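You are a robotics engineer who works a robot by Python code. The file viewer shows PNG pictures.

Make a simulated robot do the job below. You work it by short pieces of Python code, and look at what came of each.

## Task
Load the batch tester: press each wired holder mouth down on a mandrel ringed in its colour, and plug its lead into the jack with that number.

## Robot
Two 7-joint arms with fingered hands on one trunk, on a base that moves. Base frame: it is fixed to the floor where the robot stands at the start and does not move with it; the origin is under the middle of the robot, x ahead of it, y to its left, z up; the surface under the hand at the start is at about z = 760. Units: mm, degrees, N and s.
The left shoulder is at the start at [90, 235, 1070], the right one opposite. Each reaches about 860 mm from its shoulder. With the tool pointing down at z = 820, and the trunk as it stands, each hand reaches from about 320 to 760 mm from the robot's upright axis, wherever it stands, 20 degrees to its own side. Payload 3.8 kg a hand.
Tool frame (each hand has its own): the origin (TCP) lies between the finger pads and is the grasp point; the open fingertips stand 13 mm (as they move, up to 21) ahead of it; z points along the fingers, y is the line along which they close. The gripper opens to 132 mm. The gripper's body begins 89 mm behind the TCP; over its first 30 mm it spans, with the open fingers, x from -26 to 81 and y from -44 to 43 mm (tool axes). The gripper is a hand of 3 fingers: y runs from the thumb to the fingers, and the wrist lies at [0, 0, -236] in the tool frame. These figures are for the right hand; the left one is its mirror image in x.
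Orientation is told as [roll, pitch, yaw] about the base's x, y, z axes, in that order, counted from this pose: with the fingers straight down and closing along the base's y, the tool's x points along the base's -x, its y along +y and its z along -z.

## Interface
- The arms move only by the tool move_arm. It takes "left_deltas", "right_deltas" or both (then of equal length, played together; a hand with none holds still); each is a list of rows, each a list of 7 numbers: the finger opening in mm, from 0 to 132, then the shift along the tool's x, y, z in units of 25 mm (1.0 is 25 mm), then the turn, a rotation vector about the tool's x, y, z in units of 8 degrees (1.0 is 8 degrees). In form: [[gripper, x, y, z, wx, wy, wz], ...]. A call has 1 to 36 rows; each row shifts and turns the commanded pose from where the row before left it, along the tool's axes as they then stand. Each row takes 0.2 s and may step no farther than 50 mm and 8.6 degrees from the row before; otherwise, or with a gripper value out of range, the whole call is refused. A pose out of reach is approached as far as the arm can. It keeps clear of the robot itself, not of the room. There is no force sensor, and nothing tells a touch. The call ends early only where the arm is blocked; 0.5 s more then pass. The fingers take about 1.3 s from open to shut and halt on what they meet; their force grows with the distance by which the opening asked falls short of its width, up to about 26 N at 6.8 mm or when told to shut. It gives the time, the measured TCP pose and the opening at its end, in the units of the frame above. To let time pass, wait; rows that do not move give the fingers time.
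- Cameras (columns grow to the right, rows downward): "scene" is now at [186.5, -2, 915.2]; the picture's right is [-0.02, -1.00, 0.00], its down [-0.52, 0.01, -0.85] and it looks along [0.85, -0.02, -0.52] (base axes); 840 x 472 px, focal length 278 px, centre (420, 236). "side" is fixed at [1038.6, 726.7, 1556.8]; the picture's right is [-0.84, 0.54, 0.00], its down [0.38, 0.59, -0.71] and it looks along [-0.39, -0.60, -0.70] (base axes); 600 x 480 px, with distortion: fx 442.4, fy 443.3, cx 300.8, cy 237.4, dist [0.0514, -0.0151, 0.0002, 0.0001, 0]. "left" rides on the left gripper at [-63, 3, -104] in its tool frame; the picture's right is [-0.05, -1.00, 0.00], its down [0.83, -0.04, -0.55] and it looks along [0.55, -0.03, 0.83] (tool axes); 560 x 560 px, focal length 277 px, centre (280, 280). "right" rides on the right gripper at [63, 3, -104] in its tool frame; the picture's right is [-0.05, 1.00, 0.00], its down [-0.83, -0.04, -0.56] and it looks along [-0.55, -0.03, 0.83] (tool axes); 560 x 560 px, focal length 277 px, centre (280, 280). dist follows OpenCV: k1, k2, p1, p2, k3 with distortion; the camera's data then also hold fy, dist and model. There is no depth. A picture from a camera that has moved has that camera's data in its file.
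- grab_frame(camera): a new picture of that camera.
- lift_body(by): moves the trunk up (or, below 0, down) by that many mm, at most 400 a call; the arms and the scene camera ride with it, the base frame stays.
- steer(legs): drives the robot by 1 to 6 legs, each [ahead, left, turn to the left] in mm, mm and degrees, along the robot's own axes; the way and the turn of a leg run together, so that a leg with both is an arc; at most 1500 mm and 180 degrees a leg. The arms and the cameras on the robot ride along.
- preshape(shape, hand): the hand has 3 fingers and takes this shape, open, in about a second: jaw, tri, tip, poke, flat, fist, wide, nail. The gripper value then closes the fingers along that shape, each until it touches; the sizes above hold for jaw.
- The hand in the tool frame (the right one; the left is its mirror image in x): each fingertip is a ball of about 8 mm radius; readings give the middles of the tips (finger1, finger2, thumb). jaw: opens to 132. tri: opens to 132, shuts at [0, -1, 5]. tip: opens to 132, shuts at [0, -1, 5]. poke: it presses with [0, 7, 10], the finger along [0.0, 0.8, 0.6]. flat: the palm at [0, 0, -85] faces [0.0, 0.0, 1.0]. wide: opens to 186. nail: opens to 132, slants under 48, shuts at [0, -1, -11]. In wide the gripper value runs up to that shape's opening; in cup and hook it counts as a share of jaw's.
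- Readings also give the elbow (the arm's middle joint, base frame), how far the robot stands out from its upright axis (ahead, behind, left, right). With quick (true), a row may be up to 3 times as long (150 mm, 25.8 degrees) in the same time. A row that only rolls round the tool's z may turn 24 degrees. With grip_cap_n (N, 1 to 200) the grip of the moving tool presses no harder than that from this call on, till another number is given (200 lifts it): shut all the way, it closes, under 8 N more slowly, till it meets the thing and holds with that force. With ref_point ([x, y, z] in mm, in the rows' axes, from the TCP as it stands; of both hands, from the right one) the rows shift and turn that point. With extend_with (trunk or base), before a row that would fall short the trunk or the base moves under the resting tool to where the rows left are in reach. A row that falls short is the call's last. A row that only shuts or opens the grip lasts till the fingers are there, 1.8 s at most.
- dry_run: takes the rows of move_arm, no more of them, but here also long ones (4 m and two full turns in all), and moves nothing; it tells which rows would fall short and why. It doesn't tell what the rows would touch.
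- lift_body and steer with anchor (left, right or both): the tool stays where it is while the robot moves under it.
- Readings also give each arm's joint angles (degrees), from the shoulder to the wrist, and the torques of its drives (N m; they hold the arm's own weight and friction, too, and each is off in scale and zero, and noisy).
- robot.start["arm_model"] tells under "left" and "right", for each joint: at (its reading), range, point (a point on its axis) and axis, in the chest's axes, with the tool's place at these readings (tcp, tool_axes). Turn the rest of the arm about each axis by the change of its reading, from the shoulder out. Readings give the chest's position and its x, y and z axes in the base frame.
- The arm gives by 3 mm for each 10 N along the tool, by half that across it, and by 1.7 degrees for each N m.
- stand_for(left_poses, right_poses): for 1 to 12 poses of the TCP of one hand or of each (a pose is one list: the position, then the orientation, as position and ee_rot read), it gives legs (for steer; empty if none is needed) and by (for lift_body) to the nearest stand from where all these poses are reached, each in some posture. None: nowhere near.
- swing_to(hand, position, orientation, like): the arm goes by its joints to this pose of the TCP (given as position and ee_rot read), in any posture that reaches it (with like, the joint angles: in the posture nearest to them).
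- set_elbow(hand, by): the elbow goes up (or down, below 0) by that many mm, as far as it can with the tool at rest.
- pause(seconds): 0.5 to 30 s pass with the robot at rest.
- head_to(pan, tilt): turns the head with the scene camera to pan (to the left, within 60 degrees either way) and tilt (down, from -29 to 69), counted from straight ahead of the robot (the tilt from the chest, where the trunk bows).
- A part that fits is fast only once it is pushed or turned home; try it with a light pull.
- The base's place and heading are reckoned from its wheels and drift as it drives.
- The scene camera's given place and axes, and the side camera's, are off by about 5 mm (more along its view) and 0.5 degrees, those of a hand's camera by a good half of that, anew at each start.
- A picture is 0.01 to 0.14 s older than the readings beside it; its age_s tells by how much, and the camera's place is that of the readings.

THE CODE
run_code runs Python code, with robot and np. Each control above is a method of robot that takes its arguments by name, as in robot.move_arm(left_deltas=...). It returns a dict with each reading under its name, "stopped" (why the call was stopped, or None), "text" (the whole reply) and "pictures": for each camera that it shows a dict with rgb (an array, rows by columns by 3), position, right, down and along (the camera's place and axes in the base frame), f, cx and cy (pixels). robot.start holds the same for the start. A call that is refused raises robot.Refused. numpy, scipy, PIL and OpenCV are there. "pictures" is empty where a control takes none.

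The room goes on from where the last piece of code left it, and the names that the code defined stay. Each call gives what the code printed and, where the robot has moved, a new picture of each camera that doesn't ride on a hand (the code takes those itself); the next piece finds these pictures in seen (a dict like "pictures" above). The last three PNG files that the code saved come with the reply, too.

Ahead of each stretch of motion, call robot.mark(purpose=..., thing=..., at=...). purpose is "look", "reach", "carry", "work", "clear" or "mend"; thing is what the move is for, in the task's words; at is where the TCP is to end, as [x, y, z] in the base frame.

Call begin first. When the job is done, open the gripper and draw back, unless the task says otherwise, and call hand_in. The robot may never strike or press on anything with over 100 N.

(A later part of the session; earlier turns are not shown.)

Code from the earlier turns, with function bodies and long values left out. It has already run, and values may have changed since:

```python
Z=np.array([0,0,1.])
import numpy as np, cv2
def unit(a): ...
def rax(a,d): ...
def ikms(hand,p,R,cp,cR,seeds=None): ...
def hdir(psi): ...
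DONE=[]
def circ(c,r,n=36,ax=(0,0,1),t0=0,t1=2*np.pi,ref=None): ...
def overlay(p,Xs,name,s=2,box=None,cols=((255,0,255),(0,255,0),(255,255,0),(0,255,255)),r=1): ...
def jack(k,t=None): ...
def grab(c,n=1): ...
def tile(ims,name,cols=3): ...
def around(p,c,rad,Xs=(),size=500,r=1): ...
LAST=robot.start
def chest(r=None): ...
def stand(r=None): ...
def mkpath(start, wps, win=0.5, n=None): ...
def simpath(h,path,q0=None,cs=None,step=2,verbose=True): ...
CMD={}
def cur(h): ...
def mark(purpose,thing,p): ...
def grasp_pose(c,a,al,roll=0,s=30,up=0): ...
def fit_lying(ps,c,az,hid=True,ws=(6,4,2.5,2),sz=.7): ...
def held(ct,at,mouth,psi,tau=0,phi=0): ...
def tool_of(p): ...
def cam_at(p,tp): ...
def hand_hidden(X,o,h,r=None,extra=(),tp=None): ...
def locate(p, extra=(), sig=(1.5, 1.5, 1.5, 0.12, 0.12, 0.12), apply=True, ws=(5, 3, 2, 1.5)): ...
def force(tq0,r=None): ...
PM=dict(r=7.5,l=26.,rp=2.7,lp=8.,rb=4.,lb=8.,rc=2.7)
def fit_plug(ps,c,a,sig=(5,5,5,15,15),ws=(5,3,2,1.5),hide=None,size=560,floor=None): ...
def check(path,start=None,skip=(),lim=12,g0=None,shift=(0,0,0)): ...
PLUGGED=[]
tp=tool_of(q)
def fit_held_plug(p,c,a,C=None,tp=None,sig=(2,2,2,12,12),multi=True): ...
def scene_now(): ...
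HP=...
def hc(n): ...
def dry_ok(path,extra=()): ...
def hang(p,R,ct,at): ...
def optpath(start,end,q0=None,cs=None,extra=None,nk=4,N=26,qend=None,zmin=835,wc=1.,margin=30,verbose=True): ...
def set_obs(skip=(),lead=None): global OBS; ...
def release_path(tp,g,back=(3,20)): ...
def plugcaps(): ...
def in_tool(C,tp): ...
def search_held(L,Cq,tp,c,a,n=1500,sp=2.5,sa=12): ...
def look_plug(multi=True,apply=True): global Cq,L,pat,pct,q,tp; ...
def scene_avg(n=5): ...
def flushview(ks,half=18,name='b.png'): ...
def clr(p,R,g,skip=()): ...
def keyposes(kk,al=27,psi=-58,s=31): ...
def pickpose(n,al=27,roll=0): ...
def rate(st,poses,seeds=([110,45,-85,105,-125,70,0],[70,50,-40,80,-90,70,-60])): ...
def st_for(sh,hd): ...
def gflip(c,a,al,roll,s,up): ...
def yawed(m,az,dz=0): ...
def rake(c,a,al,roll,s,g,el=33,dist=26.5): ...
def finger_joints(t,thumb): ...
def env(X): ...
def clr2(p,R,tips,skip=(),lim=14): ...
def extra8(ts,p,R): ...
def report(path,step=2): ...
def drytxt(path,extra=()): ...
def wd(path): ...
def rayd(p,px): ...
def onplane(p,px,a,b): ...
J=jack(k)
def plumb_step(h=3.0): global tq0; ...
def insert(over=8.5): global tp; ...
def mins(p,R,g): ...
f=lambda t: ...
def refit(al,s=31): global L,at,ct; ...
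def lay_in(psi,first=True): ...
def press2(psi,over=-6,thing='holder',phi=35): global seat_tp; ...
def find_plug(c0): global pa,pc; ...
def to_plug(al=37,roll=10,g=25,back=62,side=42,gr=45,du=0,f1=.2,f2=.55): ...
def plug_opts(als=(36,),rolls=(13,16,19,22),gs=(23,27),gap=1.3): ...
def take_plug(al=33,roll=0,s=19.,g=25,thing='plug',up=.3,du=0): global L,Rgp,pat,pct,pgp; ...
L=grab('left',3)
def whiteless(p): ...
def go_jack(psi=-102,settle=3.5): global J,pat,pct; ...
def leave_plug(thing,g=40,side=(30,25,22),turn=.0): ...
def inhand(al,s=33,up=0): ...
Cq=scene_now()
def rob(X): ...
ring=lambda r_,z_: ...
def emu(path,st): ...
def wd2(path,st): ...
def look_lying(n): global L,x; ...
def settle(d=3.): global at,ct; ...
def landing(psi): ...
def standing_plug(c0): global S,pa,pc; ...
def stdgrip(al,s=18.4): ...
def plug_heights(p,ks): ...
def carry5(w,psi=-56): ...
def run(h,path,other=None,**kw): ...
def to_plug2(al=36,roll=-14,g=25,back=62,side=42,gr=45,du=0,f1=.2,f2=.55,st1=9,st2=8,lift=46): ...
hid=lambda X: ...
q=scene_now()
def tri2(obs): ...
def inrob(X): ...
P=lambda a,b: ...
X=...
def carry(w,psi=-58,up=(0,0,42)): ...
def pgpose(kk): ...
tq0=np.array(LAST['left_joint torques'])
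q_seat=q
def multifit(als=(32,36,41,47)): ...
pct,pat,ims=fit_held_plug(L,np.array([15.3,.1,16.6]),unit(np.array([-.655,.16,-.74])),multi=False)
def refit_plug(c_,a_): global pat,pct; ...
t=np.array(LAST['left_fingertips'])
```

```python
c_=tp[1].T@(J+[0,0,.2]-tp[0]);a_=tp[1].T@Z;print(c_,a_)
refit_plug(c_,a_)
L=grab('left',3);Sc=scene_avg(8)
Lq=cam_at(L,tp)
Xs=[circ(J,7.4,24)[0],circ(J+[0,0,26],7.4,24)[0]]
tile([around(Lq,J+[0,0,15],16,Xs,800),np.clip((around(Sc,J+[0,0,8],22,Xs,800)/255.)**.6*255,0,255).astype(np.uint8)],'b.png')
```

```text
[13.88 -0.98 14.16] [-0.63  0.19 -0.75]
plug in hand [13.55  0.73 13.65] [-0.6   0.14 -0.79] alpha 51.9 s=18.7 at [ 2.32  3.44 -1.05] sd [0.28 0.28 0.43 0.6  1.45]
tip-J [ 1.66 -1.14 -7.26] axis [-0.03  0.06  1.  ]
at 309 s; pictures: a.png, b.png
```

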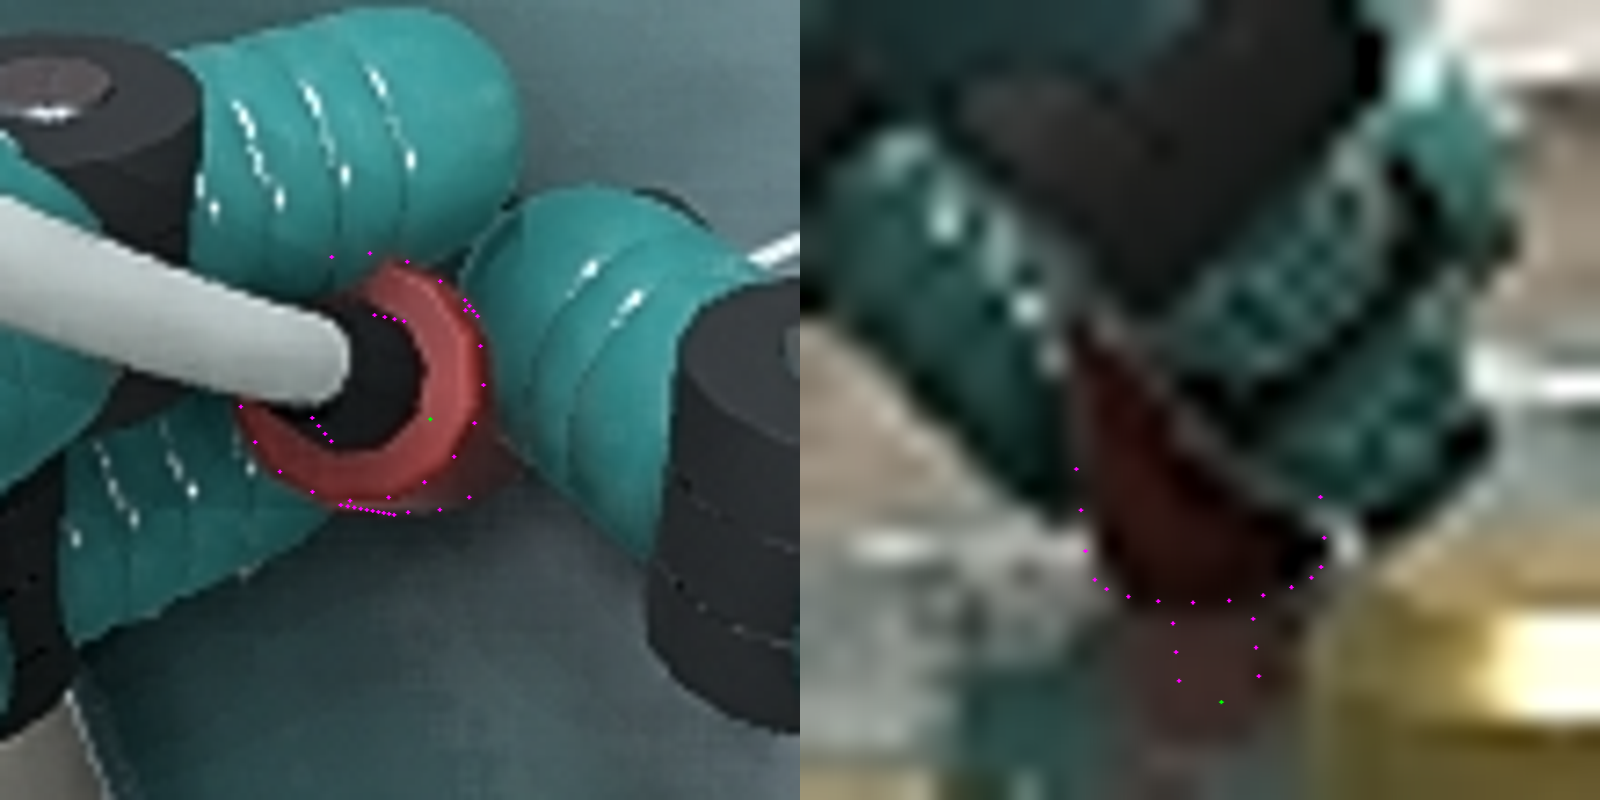

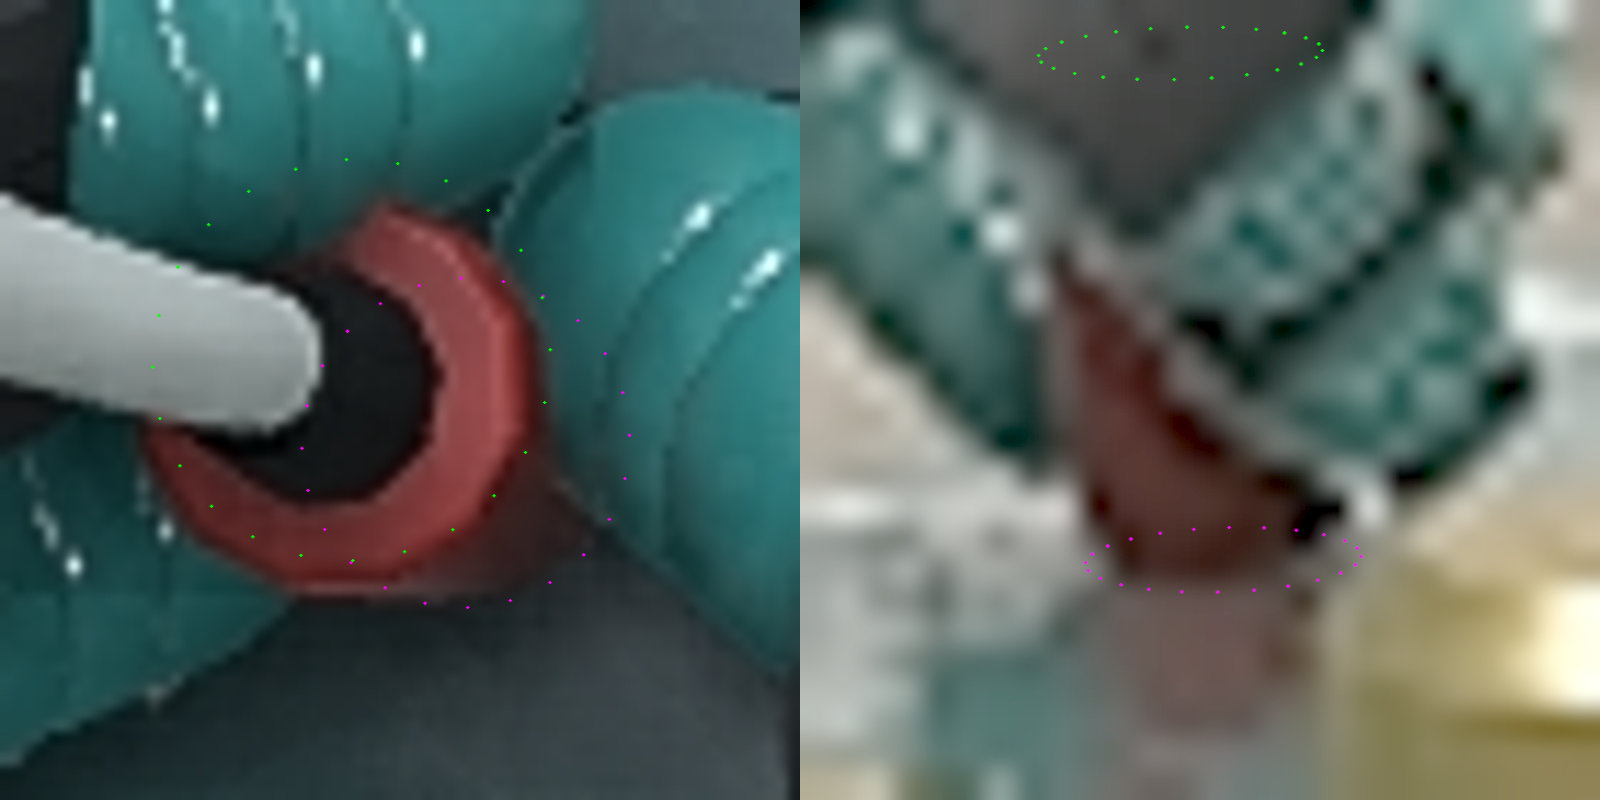

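```python
p0,Rc=cur('left');off=p0-tp[0];print(off)
def rock(d,dz=0): 
    Rr_=rax([1,0,0],d);return (J+Rr_@(tp[0]-J)+off-[0,0,dz],Rr_@Rc,0)
path=[rock(1.5),rock(3,.3),rock(4,.6),rock(4,.6)];dry_ok(path)
mark('work','plug of holder 3 into jack 3',tp[0]);tpo=tp
r=run('left',path);print('force',force(tq0),r['left_fingertips'])
sv=CMD['left'];Rr_=rax([1,0,0],4);CMD['left']=(J+Rr_@(tpo[0]-J),Rr_@tpo[1]);look_plug(False,apply=False);CMD['left']=sv
L=grab('left',3);Sc=scene_avg(8);Lq=cam_at(L,tp)
tile([around(Lq,J+[0,0,15],16,Xs,800),np.clip((around(Sc,J+[0,0,8],22,Xs,800)/255.)**.6*255,0,255).astype(np.uint8)],'b.png')
t=np.array(LAST['left_fingertips']);print('tips over top',[(tp[0]+tp[1]@tt-J).round(1).tolist() for tt in t])
```

```text
[ 0.27  0.14 -9.48]
4 rows: every row is in reach
t 309.8 stopped None | tcp [476.55 219.43 827.86] z [-0.14 -0.59 -0.79] grip 7.4 q [121.7, 57.5, -105.1, 90.2, -87.2, 28.9, -90.3] elb [ 585.  625. 1130.]
   off cmd [-1.72 -1.06  8.82] 0.82 deg
force [ 0.85  4.41 15.74] [[-12.3, 4.2, 3.7], [12.1, 12.9, 5.3], [0.8, -9.1, 1.7]]
locate n 186 true-cmd [-0.07 -0.46 -0.16 -0.23 -0.07  0.02] pic-cmd [ 0.77 -1.6  -0.62] sd [0.29 0.28 0.14]
plug in hand [13.4   0.27 13.77] [-0.57  0.15 -0.81] alpha 53.7 s=18.7 at [ 2.67  3.01 -1.3 ] sd [0.28 0.39 0.4  0.5  2.26]
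tip-J [ 0.99 -1.4  -7.56] axis [-0.01  0.02  1.  ]
tips over top [[-5.8, -14.4, 24.5], [12.7, -2.8, 10.4], [-11.2, 1.6, 16.2]]
at 310 s; pictures: scene, side, a.png, b.png
```

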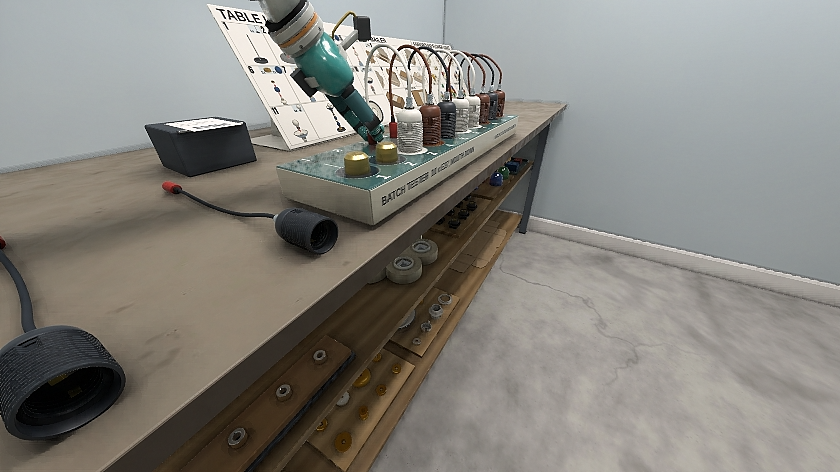

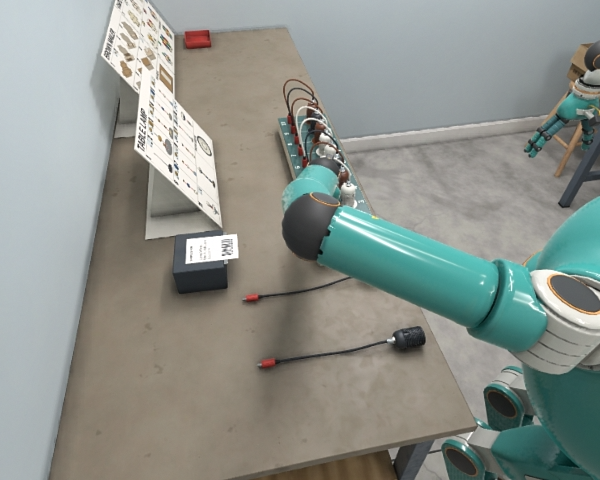

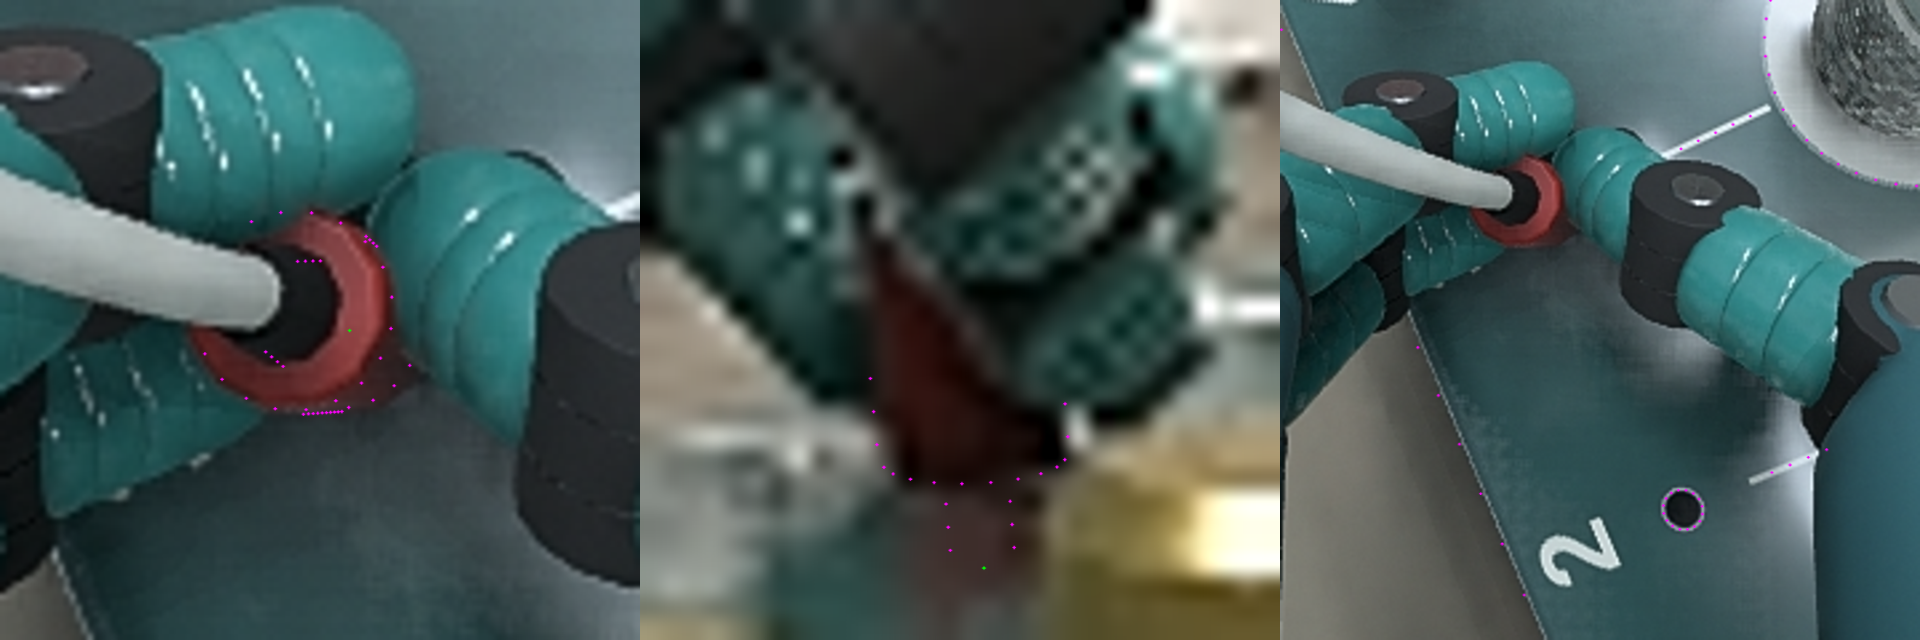

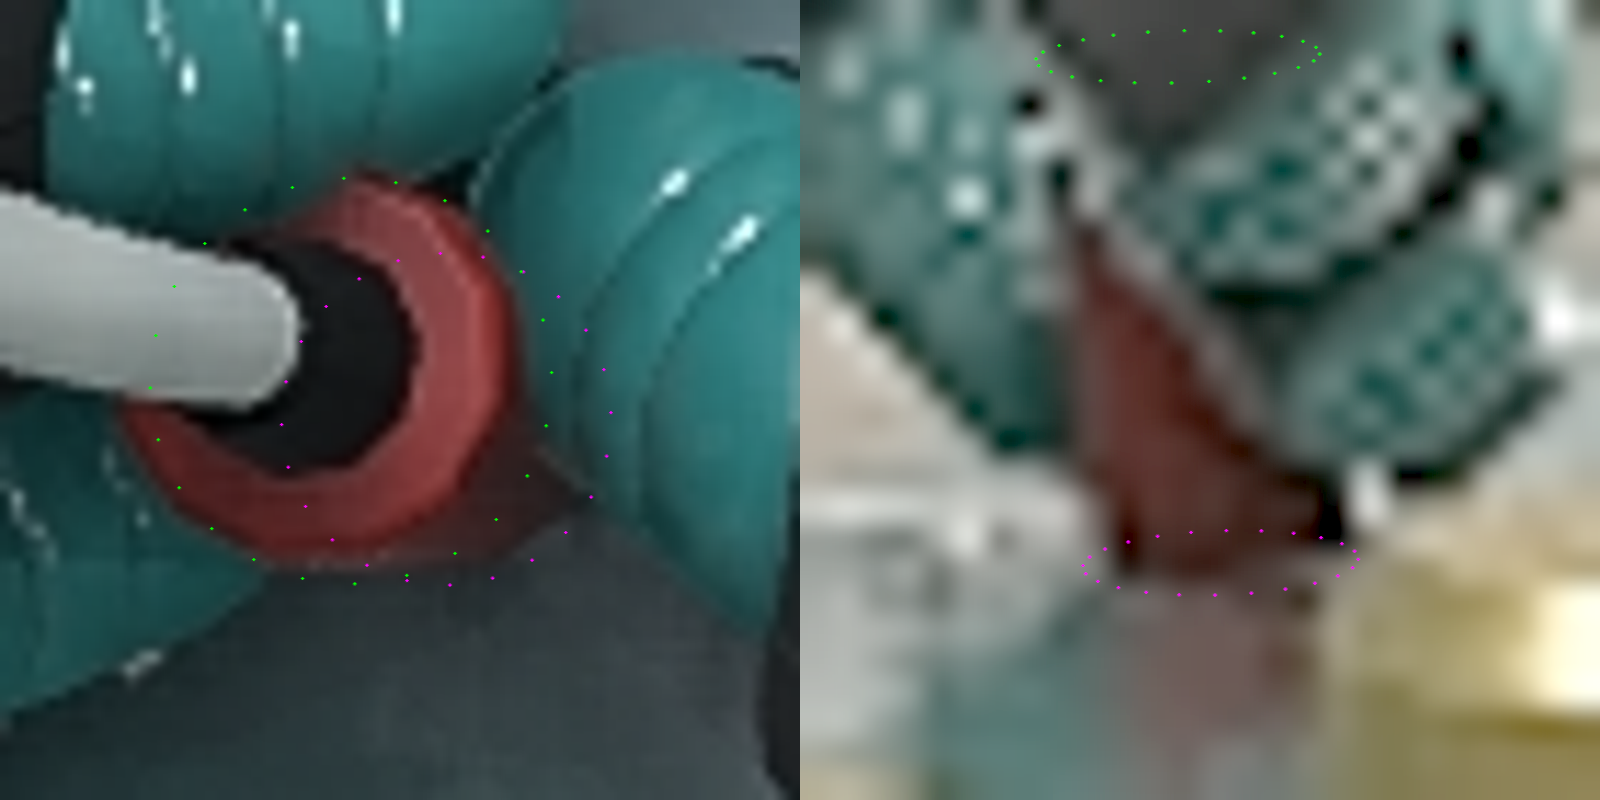

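```python
PLUGGED.append(3)
n='K1'
Sc=scene_now();S=grab('side',4);x_,sd,im=fit_lying([Sc],hc(n)[0],HP[n][2],hid=False);print(x_,sd);tile(im if isinstance(im,list) else [im],'a.png')
set_obs(skip=('K1',))
for al in (31,):
  for roll in (-12,-6,0,6,12):
    for g in (46,50):
        p_,R_=grasp_pose(np.array([x_[0],x_[1],778.7]),hdir(x_[3]),al,roll,31.5,.3);print(al,roll,g,np.round(R_[:,2],2),clr(p_,R_,g))
```

```text
[367.74 437.11 778.3    4.21] [0.86 0.64 0.6  0.7 ]
31 -12 46 [-0.53  0.14 -0.84] {'table': (5.0, [0, -32, 4]), 'tester': (-10.9, [0, -53, -45])}
31 -12 50 [-0.53  0.14 -0.84] {'table': (4.6, [0, -34, 4]), 'tester': (-11.0, [0, -54, -45])}
31 -6 46 [-0.52  0.05 -0.85] {'table': (8.0, [-12, 31, 5]), 'tester': (-4.9, [-11, -63, -40])}
31 -6 50 [-0.52  0.05 -0.85] {'table': (8.1, [0, -34, 4]), 'tester': (-5.4, [-11, -63, -40])}
31 0 46 [-0.51 -0.04 -0.86] {'table': (4.7, [-12, 31, 5]), 'tester': (1.2, [-11, -63, -40])}
31 0 50 [-0.51 -0.04 -0.86] {'table': (4.7, [-12, 33, 5]), 'tester': (1.2, [-11, -63, -40])}
31 6 46 [-0.51 -0.13 -0.85] {'table': (1.5, [-12, 31, 5]), 'tester': (6.5, [-11, -59, -35])}
31 6 50 [-0.51 -0.13 -0.85] {'table': (1.3, [-12, 33, 5]), 'tester': (6.1, [-11, -59, -35])}
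31 12 46 [-0.5  -0.22 -0.84] {'table': (-1.6, [-12, 31, 5]), 'tester': (13.1, [-11, -59, -35])}
31 12 50 [-0.5  -0.22 -0.84] {'table': (-2.1, [-12, 33, 5]), 'tester': (12.6, [0, -45, -28])}
at 310 s; pictures: a.png
```

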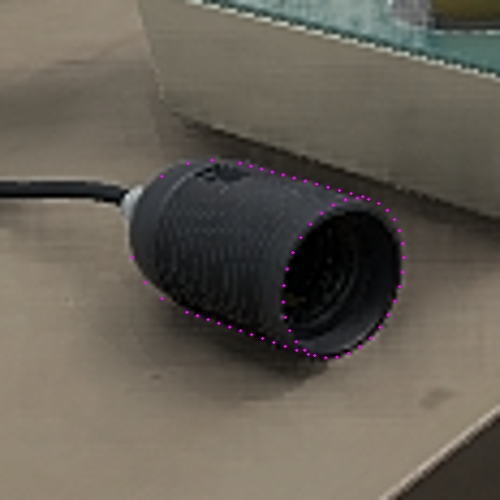

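```python
HP['K1']=[367.7,437.8,3.0]
for al in (24,27):
  for roll in (3,6,8):
    for g in (46,):
        p_,R_=grasp_pose(*hc(n),al,roll,31.5,.5);p_=p_+2*R_[:,1];print(al,roll,g,np.round(R_[:,1],2),clr(p_,R_,g),clr(p_,R_,32))
rate(stand(),keyposes(2,27,-58)[:1]+[pickpose('K1',26,5)])
```

```text
24 3 46 [-0.05  1.   -0.05] {'table': (4.5, [-12, 31, 5]), 'tester': (6.5, [-11, -59, -35])} {'table': (4.9, [-12, 24, 5]), 'tester': (7.7, [-11, -57, -35])}
24 6 46 [-0.05  0.99 -0.1 ] {'table': (2.8, [-12, 31, 5]), 'tester': (9.9, [-11, -59, -35])} {'table': (3.5, [-12, 24, 5]), 'tester': (10.9, [-11, -57, -35])}
24 8 46 [-0.05  0.99 -0.14] {'table': (1.6, [-12, 31, 5]), 'tester': (12.1, [-11, -59, -35])} {'table': (2.6, [-12, 24, 5]), 'tester': (13.1, [-11, -57, -35])}
27 3 46 [-0.05  1.   -0.05] {'table': (3.9, [-12, 31, 5]), 'tester': (5.7, [-11, -59, -35])} {'table': (4.3, [-12, 24, 5]), 'tester': (7.0, [-11, -57, -35])}
27 6 46 [-0.05  0.99 -0.1 ] {'table': (2.2, [-12, 31, 5]), 'tester': (8.8, [-11, -59, -35])} {'table': (2.9, [-12, 24, 5]), 'tester': (10.0, [-11, -57, -35])}
27 8 46 [-0.05  0.99 -0.14] {'table': (1.1, [-12, 31, 5]), 'tester': (11.0, [-11, -59, -35])} {'table': (2.1, [-12, 24, 5]), 'tester': (12.1, [-11, -57, -35])}
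[ 69.33 743.78 -58.07] ({'table': 100, 'tester': 305}, 'knee u', 293, 'shoulder', array([ 306.,  823., 1058.]))
     place2 e0 q5:13 mand44 | K1 e0 q4:30 teste62
at 310 s; pictures: none, as the robot has not moved
```

```python
al=27;roll=4
path1,pn,Rn=release_path(tp,26);set_obs()
pg,Rg=grasp_pose(*hc(n),al,roll,31.5,.8);pg=pg+2*Rg[:,1]; pre=(pg-62*Rg[:,2],Rg)
qe=ikms('left',*pre,*chest(),[[120,80,-100,110,-60,70,-20]])[0];print(np.round(qe[0]),qe[1:])
back=(pn-42*Rn[:,2],Rn)
way,Q=optpath(back,(pre[0]+[4,-12,26],Rg),qend=qe[0],nk=3,zmin=880,margin=35,via=[0,0,25],verbose=False)
path=mkpath((pn,Rn),[(*back,26,120)]+[(p,R,46,220,42) for p,R in way]+[(*pre,46,110)],win=.5)
print(len(path),wd(path));check(path,start=(pn,Rn),g0=26);simpath('left',path);print(drytxt(path1+path,[(pg,Rg,46)]))
for p,R,g in path: print(np.round(p),round(g),{k_:v[0] for k_,v in clr(p,R,g).items()})
```

```text
[ 122.   79. -102.  112.  -55.   56.   14.] (np.float64(0.0012270483818998383), ('tester', 'cam', 103), np.float64(0.017299603095665722))
22 [508, 489, 465, 447, 442, 442, 442, 440, 438, 434, 423]
hand clearance {'tester': (4.5, 0, [12, 21, 5]), 'loop3': (0.4, 2, [-12, 21, 5]), 'plug3': (5.7, 0, [12, 21, 5])}
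1 [481. 231. 843.] [ 123.   60. -104.   92.  -84.   31.  -93.] e0.0 ('mand', 'hand', 82) [ 592.  638. 1139.]
3 [484. 266. 869.] [ 126.   66. -104.   99.  -82.   35.  -87.] e0.0 ('tester', 'hand', 116) [ 601.  667. 1160.]
5 [480. 310. 882.] [ 130.   71. -106.  105.  -77.   41.  -73.] e0.0 ('mand', 'hand', 132) [ 606.  693. 1177.]
7 [474. 343. 889.] [ 133.   74. -107.  108.  -73.   46.  -60.] e0.0 ('mand', 'hand', 144) [ 607.  708. 1187.]
9 [468. 363. 891.] [ 135.   74. -108.  108.  -67.   50.  -48.] e0.0 ('mand', 'hand', 150) [ 605.  711. 1193.]
11 [461. 379. 892.] [ 136.   74. -110.  108.  -62.   53.  -36.] e0.0 ('mand', 'hand', 153) [ 604.  712. 1197.]
13 [454. 395. 891.] [ 137.   75. -111.  108.  -57.   54.  -24.] e0.0 ('tester', 'cam', 153) [ 604.  716. 1200.]
15 [446. 411. 885.] [ 138.   75. -113.  109.  -52.   55.  -12.] e0.0 ('tester', 'cam', 138) [ 605.  719. 1199.]
17 [438. 426. 874.] [ 137.   76. -116.  109.  -48.   54.   -1.] e0.0 ('tester', 'cam', 124) [ 607.  721. 1197.]
19 [431. 440. 853.] [ 136.   76. -118.  111.  -46.   52.    7.] e0.0 ('tester', 'cam', 111) [ 609.  722. 1191.]
21 [429. 447. 839.] [ 135.   76. -119.  112.  -47.   49.    7.] e0.0 ('tester', 'cam', 103) [ 611.  722. 1186.]
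every row is in reach
[479. 222. 832.] 26 {'tester': 6.2, 'loop3': 5.7, 'plug3': 5.7}
[481. 231. 843.] 26 {'loop3': 5.6, 'plug3': 8.0}
[483. 246. 859.] 26 {'loop3': 0.9}
[484. 266. 869.] 46 {}
[482. 289. 876.] 46 {}
[480. 310. 882.] 46 {}
[477. 328. 886.] 46 {}
[474. 343. 889.] 46 {}
[471. 354. 890.] 46 {}
[468. 363. 891.] 46 {}
[464. 371. 891.] 46 {}
[461. 379. 892.] 46 {}
[457. 387. 892.] 46 {}
[454. 395. 891.] 46 {}
[450. 403. 889.] 46 {}
[446. 411. 885.] 46 {}
[442. 418. 880.] 46 {}
[438. 426. 874.] 46 {}
[435. 433. 866.] 46 {}
[431. 440. 853.] 46 {}
[429. 446. 841.] 46 {}
[429. 447. 839.] 46 {}
at 310 s; pictures: scene, side
```

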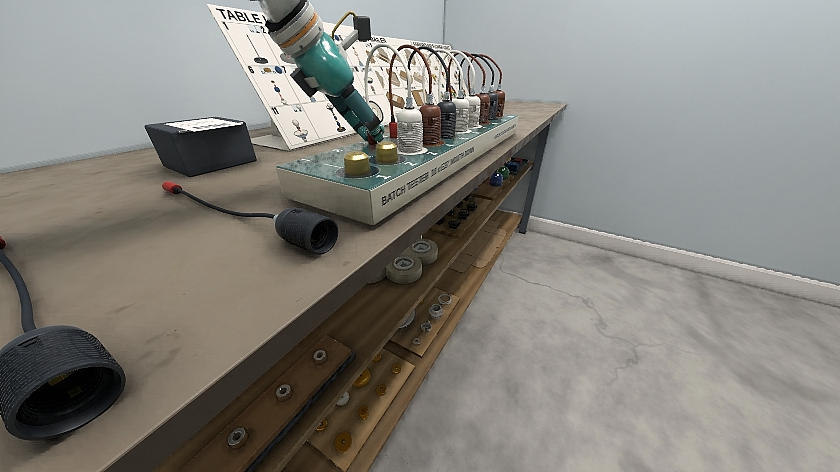

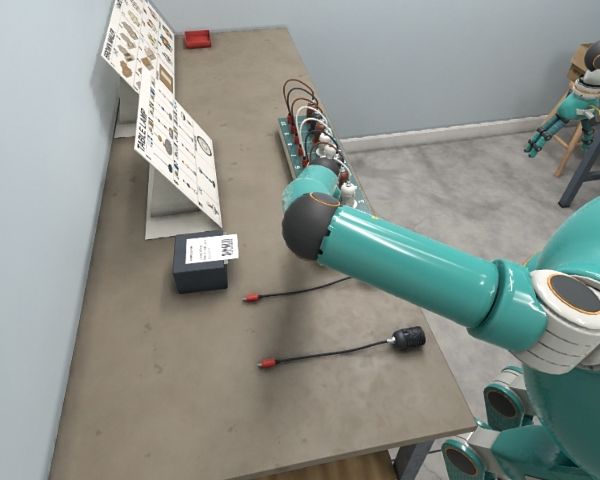

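```python
path1,pn,Rn=release_path(tp,30)
back=(pn+[5,38,22],Rn)
way,Q=optpath(back,(pre[0]+[4,-12,26],Rg),qend=qe[0],nk=3,zmin=880,margin=35,via=[0,0,25],verbose=False)
path=mkpath((pn,Rn),[(*back,30,120)]+[(p,R,46,220,52) for p,R in way]+[(*pre,46,110)],win=.5)
check(path,start=(pn,Rn),g0=30);dry_ok(path1+path,[(pg,Rg,46)])
mark('clear','plug of holder 3',back[0]);r=run('left',path1)
mark('reach','black holder for mandrel 2',pg);r=run('left',path)
L=grab('left');q,X=locate(L,sig=(2.5,2.5,2.5,.15,.15,.15),ws=(9,5,3,1.5))
look_lying(n)
q3_=scene_now();ims=plug_heights(q3_,(3,));tile([overlay(q,[X],None,1.4)]+ims,'b.png')
```

```text
hand clearance {'tester': (4.5, 0, [12, 23, 5]), 'loop3': (3.2, 2, [-12, 23, 5]), 'plug3': (3.5, 1, [-12, 23, 5])}
22 rows: every row is in reach
t 311.7 stopped None | tcp [476.66 220.   828.36] z [-0.15 -0.58 -0.8 ] grip 30.1 q [121.8, 57.6, -104.7, 90.3, -86.3, 29.8, -90.9] elb [ 585.  625. 1130.]
   off cmd [-1.61 -0.48 -0.6 ] 0.58 deg
Traceback (most recent call last):
  File "code229", line 7, in <module>
    mark('reach','black holder for mandrel 2',pg);r=run('left',path)
                                                    ~~~^^^^^^^^^^^^^
  File "code174", line 6, in run
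    r=_run0(h,path,other,**kw)
Refused: row 5 steps farther than a row can; nothing moved
at 312 s; pictures: scene, side
```

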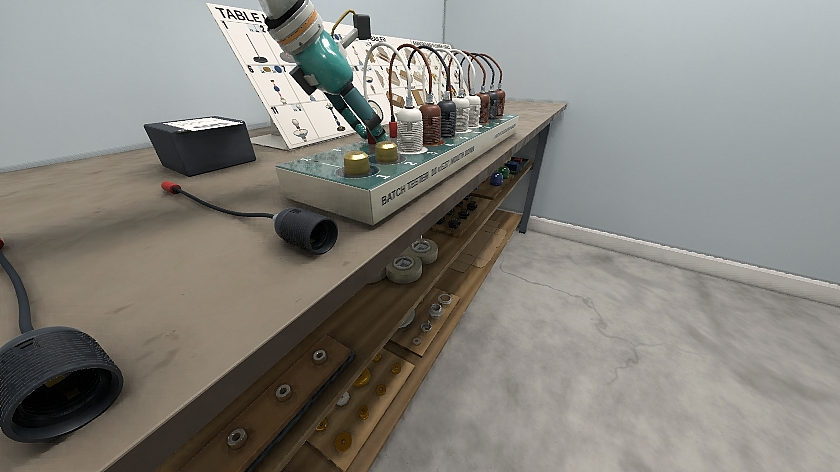

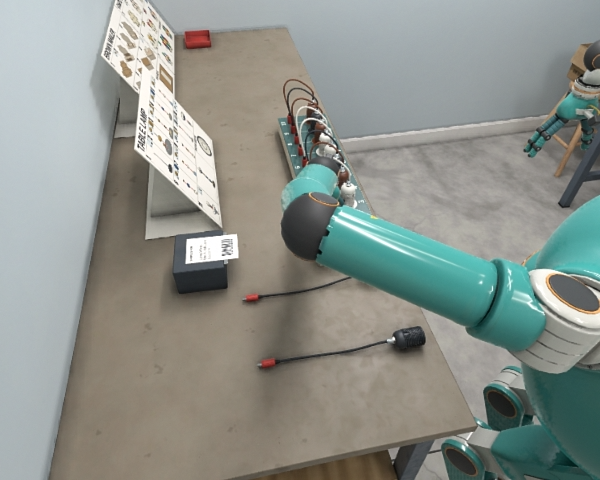

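```python
L=grab('left',3);q,X=locate(L,sig=(2,2,2,.15,.15,.15),ws=(5,3,1.5),apply=False);tp=tool_of(q);Cq=scene_now()
hid=lambda X:hand_hidden(X,q['position'],'left',tp=tp)
hid2=lambda X:hand_hidden(X,Cq['position'],'left',tp=tp)
c3,a3,ims=fit_plug([q,Cq],J.copy(),Z.copy().astype(float),sig=(1,1,2,4,4),ws=(2.5,1.5),hide=[hid,hid2],floor=False);print('base-J',c3-J);tile(ims,'c.png')
path=mkpath((pn,Rn),[(*back,30,120)]+[(p,R,46,220,42) for p,R in way]+[(*pre,46,110)],win=.5)
mark('reach','black holder for mandrel 2',pg);r=run('left',path)
L=grab('left');q,X=locate(L,sig=(2.5,2.5,2.5,.15,.15,.15),ws=(9,5,3,1.5))
look_lying(n)
q3_=scene_now();ims=plug_heights(q3_,(3,));tile([overlay(q,[X],None,1.4)]+ims,'b.png')
```

```text
locate n 182 true-cmd [-0.19  0.08  0.33  0.14  0.05  0.01] pic-cmd [-0.49 -0.85  0.84] sd [0.29 0.28 0.15]
plug mid [481.7  221.61 822.99] axis [ 0.06 -0.01  1.  ] az -14 el 87 tip [480.49 221.91 801.63] sd [0.12 0.11 0.4  0.61 0.54]
base-J [-0.33 -0.11  0.61]
t 316.4 stopped None | tcp [425.44 448.21 836.46] z [-0.45 -0.09 -0.89] grip 46.4 q [135.4, 76.2, -119.2, 113.7, -48.1, 48.6, 9.6] elb [ 612.  723. 1185.]
   off cmd [-3.63  1.04 -2.19] 0.64 deg
locate n 98 true-cmd [-2.76 -0.95 -1.4  -0.09  0.06  0.12] pic-cmd [-2.57 -0.36 -0.29] sd [0.54 0.47 0.73]
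[369.07 437.88 778.12  -0.14] [0.53 0.15 0.39 0.18]
3 [0.03 0.01 0.17 1.37 0.96] [0.27 0.28 0.38 1.44 1.58]
at 316 s; pictures: scene, side, c.png, a.png, b.png
```

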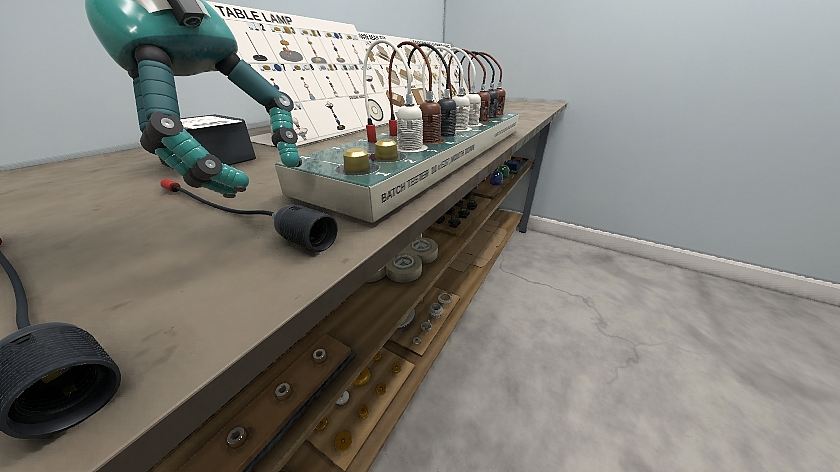

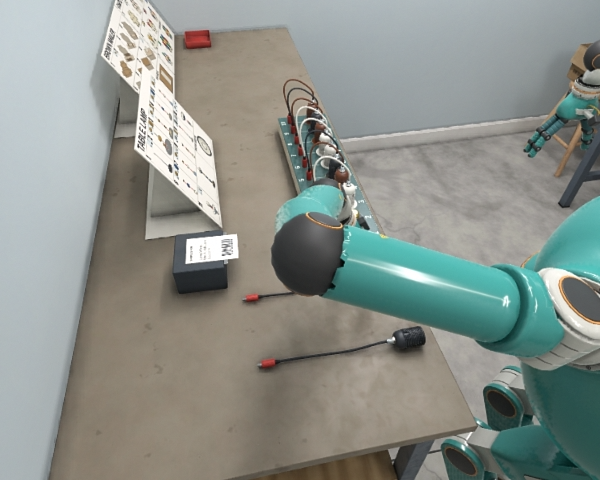

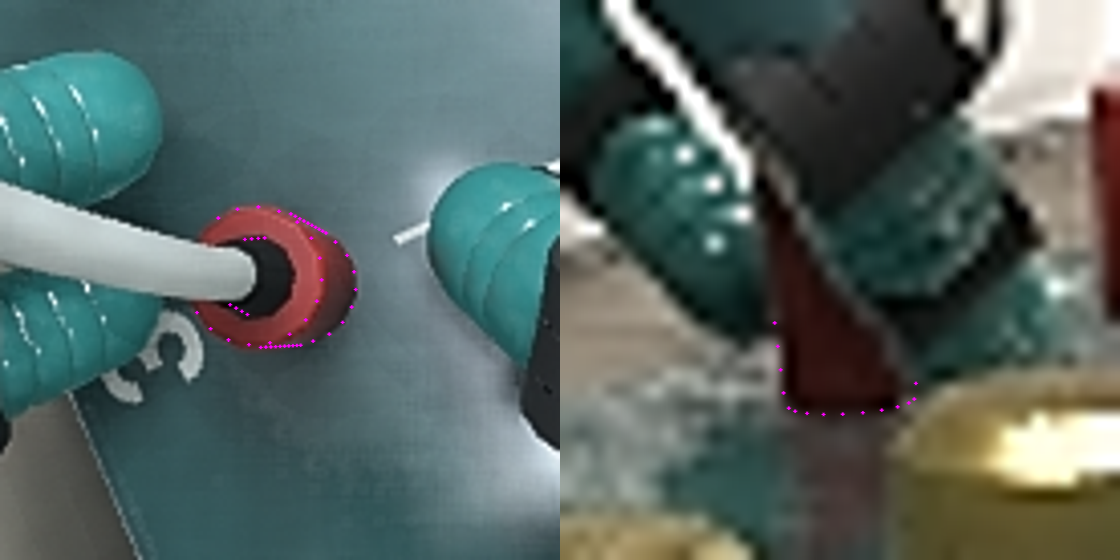

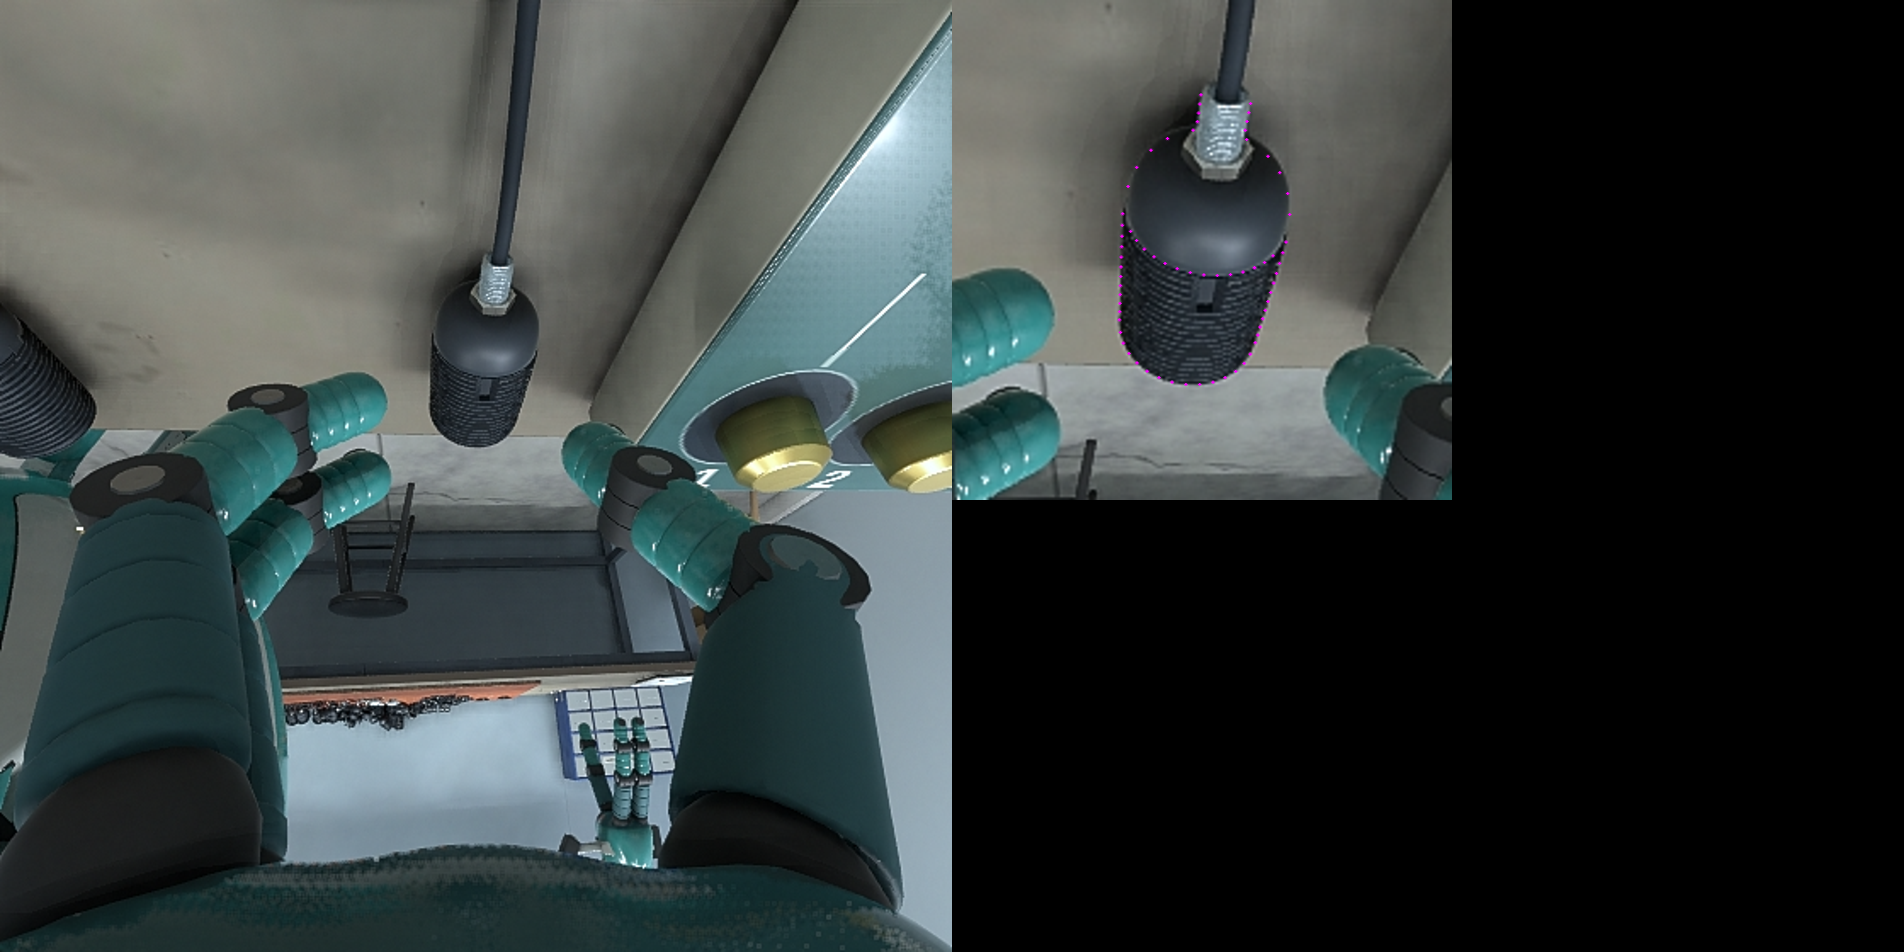

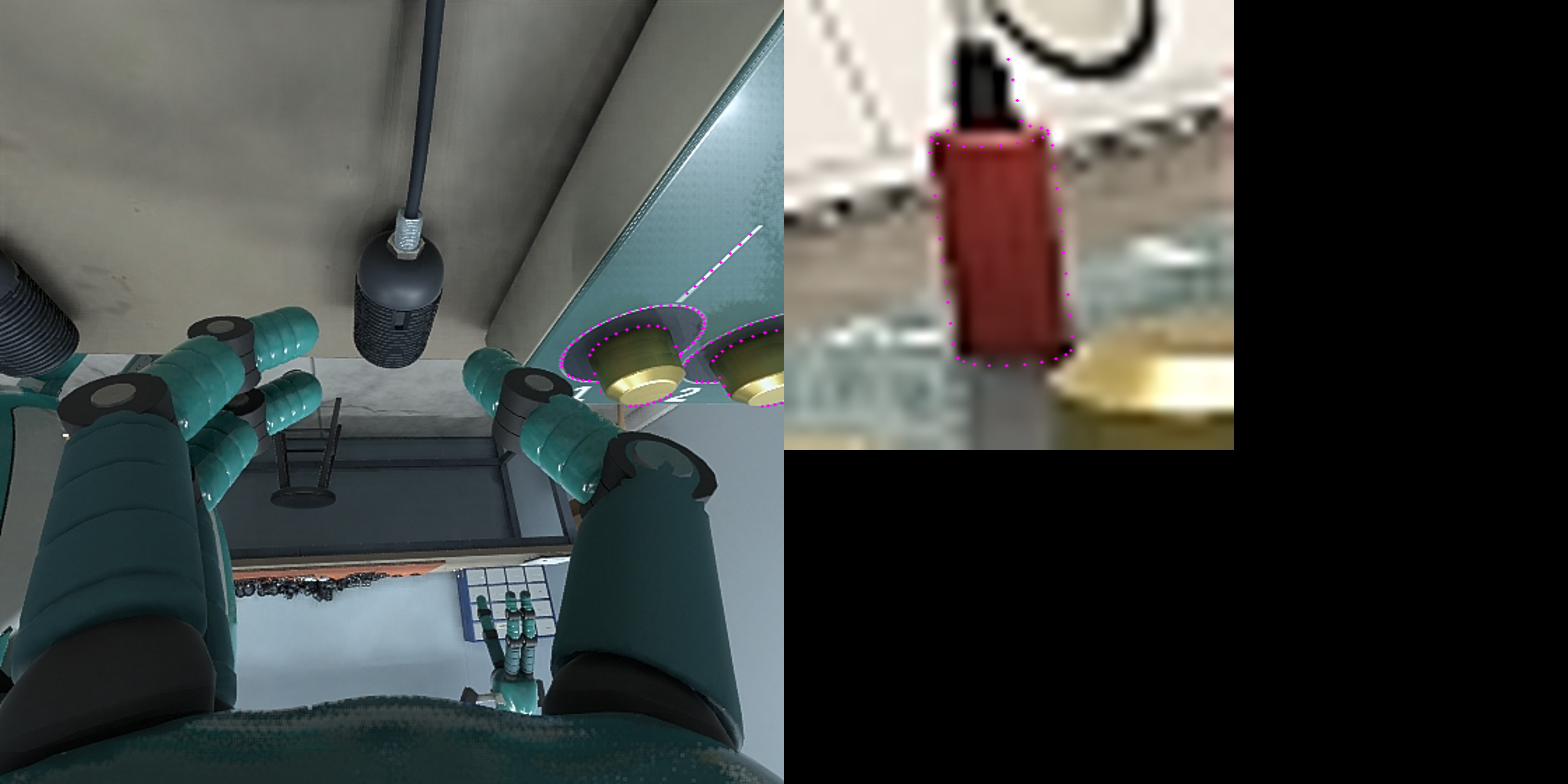

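```python
ims=plug_heights(q_seat,(4,5,6,7));tile(ims,'a.png',cols=4)
sv=list(PLUGGED);svD=list(DONE)
PLUGGED[:]=range(1,11);DONE[:]=range(1,11);set_obs()
for kk in (3,6,9):
  for psi in (180,-165,-150,-135):
    for al in (38,):
        c_,a_=stdgrip(al,18.4);p_,R_=held(c_,a_,jack(kk),psi)
        print(kk,psi,al,{k_:v[0] for k_,v in clr(p_,R_,22).items() if k_ not in('plug%d'%kk,)})
PLUGGED[:]=sv;DONE[:]=svD;set_obs()
c_,a_=stdgrip(38,18.4)
for sh,hd in [((306,823),-58),((355,595),-50),((355,400),-50),((355,300),-50)]:
    rate(st_for(sh,hd),[('%d/%d'%(kk,psi),held(c_,a_,jack(kk),psi)) for kk in (3,6,9) for psi in (-170,-150)])
```

```text
4 [ 0.01 -0.09 -0.05  0.4  -0.15] [0.23 0.23 0.44 0.91 0.94]
5 [-0.1  -0.13 -0.11  0.06  0.07] [0.21 0.27 0.38 0.84 1.22]
6 [ 0.12  0.01 -0.04  1.82  1.26] [0.2  0.28 0.33 0.82 1.38]
7 [-0.04 -0.03 -0.26  0.35  0.1 ] [0.21 0.29 0.32 1.37 1.88]
3 180 38 {'tester': 0.3, 'loop3': 10.9, 'loop4': 12.0, 'plug4': 10.7}
3 -165 38 {'tester': 0.3, 'loop2': 4.3, 'plug2': 10.2, 'loop3': 10.9}
3 -150 38 {'tester': 0.3, 'loop2': -7.0, 'plug2': 3.8, 'loop3': 10.9}
3 -135 38 {'tester': 0.3, 'loop2': -4.2, 'plug2': 4.0, 'loop3': 10.9}
6 180 38 {'tester': 0.3, 'loop6': 10.9, 'loop7': 12.0, 'plug7': 10.7}
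6 -165 38 {'tester': 0.3, 'loop5': 4.3, 'plug5': 10.2, 'loop6': 10.9}
6 -150 38 {'tester': 0.3, 'loop5': -7.0, 'plug5': 3.8, 'loop6': 10.9}
6 -135 38 {'tester': 0.3, 'loop5': -4.2, 'plug5': 4.0, 'loop6': 10.9}
9 180 38 {'tester': 0.3, 'loop9': 10.9, 'loop10': 12.0, 'plug10': 10.7}
9 -165 38 {'tester': 0.3, 'loop8': 4.3, 'plug8': 10.2, 'loop9': 10.9}
9 -150 38 {'tester': 0.3, 'loop8': -7.0, 'plug8': 3.8, 'loop9': 10.9}
9 -135 38 {'tester': 0.3, 'loop8': -4.2, 'plug8': 4.0, 'loop9': 10.9}
(69, 743, -58) ({'table': 101, 'tester': 305}, 'knee u', 293, 'shoulder', array([ 306.,  823., 1058.]))
     3/-170 e21 q3:7 teste70 | 3/-150 e0 q7:8 teste66 | 6/-170 e134 q5:5 mand63 | 6/-150 e88 q5:4 teste62 | 9/-170 e259 q5:5 mand34 | 9/-150 e217 q3:1 mand28
(132, 483, -50) ({'table': 48, 'tester': 95}, 'knee u', 361, 'shoulder', array([ 355.,  595., 1058.]))
     3/-170 e0 q7:15 box42 | 3/-150 e0 q7:30 table49 | 6/-170 e0 q3:6 teste72 | 6/-150 e0 q7:22 box51 | 9/-170 e87 q5:6 teste68 | 9/-150 e40 q5:6 teste62
(132, 288, -50) ({'table': 48, 'tester': 63}, 'knee u', 361, 'shoulder', array([ 355.,  400., 1058.]))
     3/-170 e0 q7:10 table52 | 3/-150 e0 q4:13 table37 | 6/-170 e0 q6:11 box18 | 6/-150 e0 q6:26 box22 | 9/-170 e0 q7:1 teste70 | 9/-150 e0 q7:24 box45
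(132, 188, -50) ({'table': 48, 'tester': 63}, 'knee u', 361, 'shoulder', array([ 355.,  300., 1058.]))
     3/-170 e0 q7:0 table68 | 3/-150 e0 q7:8 table56 | 6/-170 e0 q6:13 box19 | 6/-150 e0 q4:18 teste28 | 9/-170 e0 q7:12 table56 | 9/-150 e0 q7:30 box25
at 316 s; pictures: a.png
```

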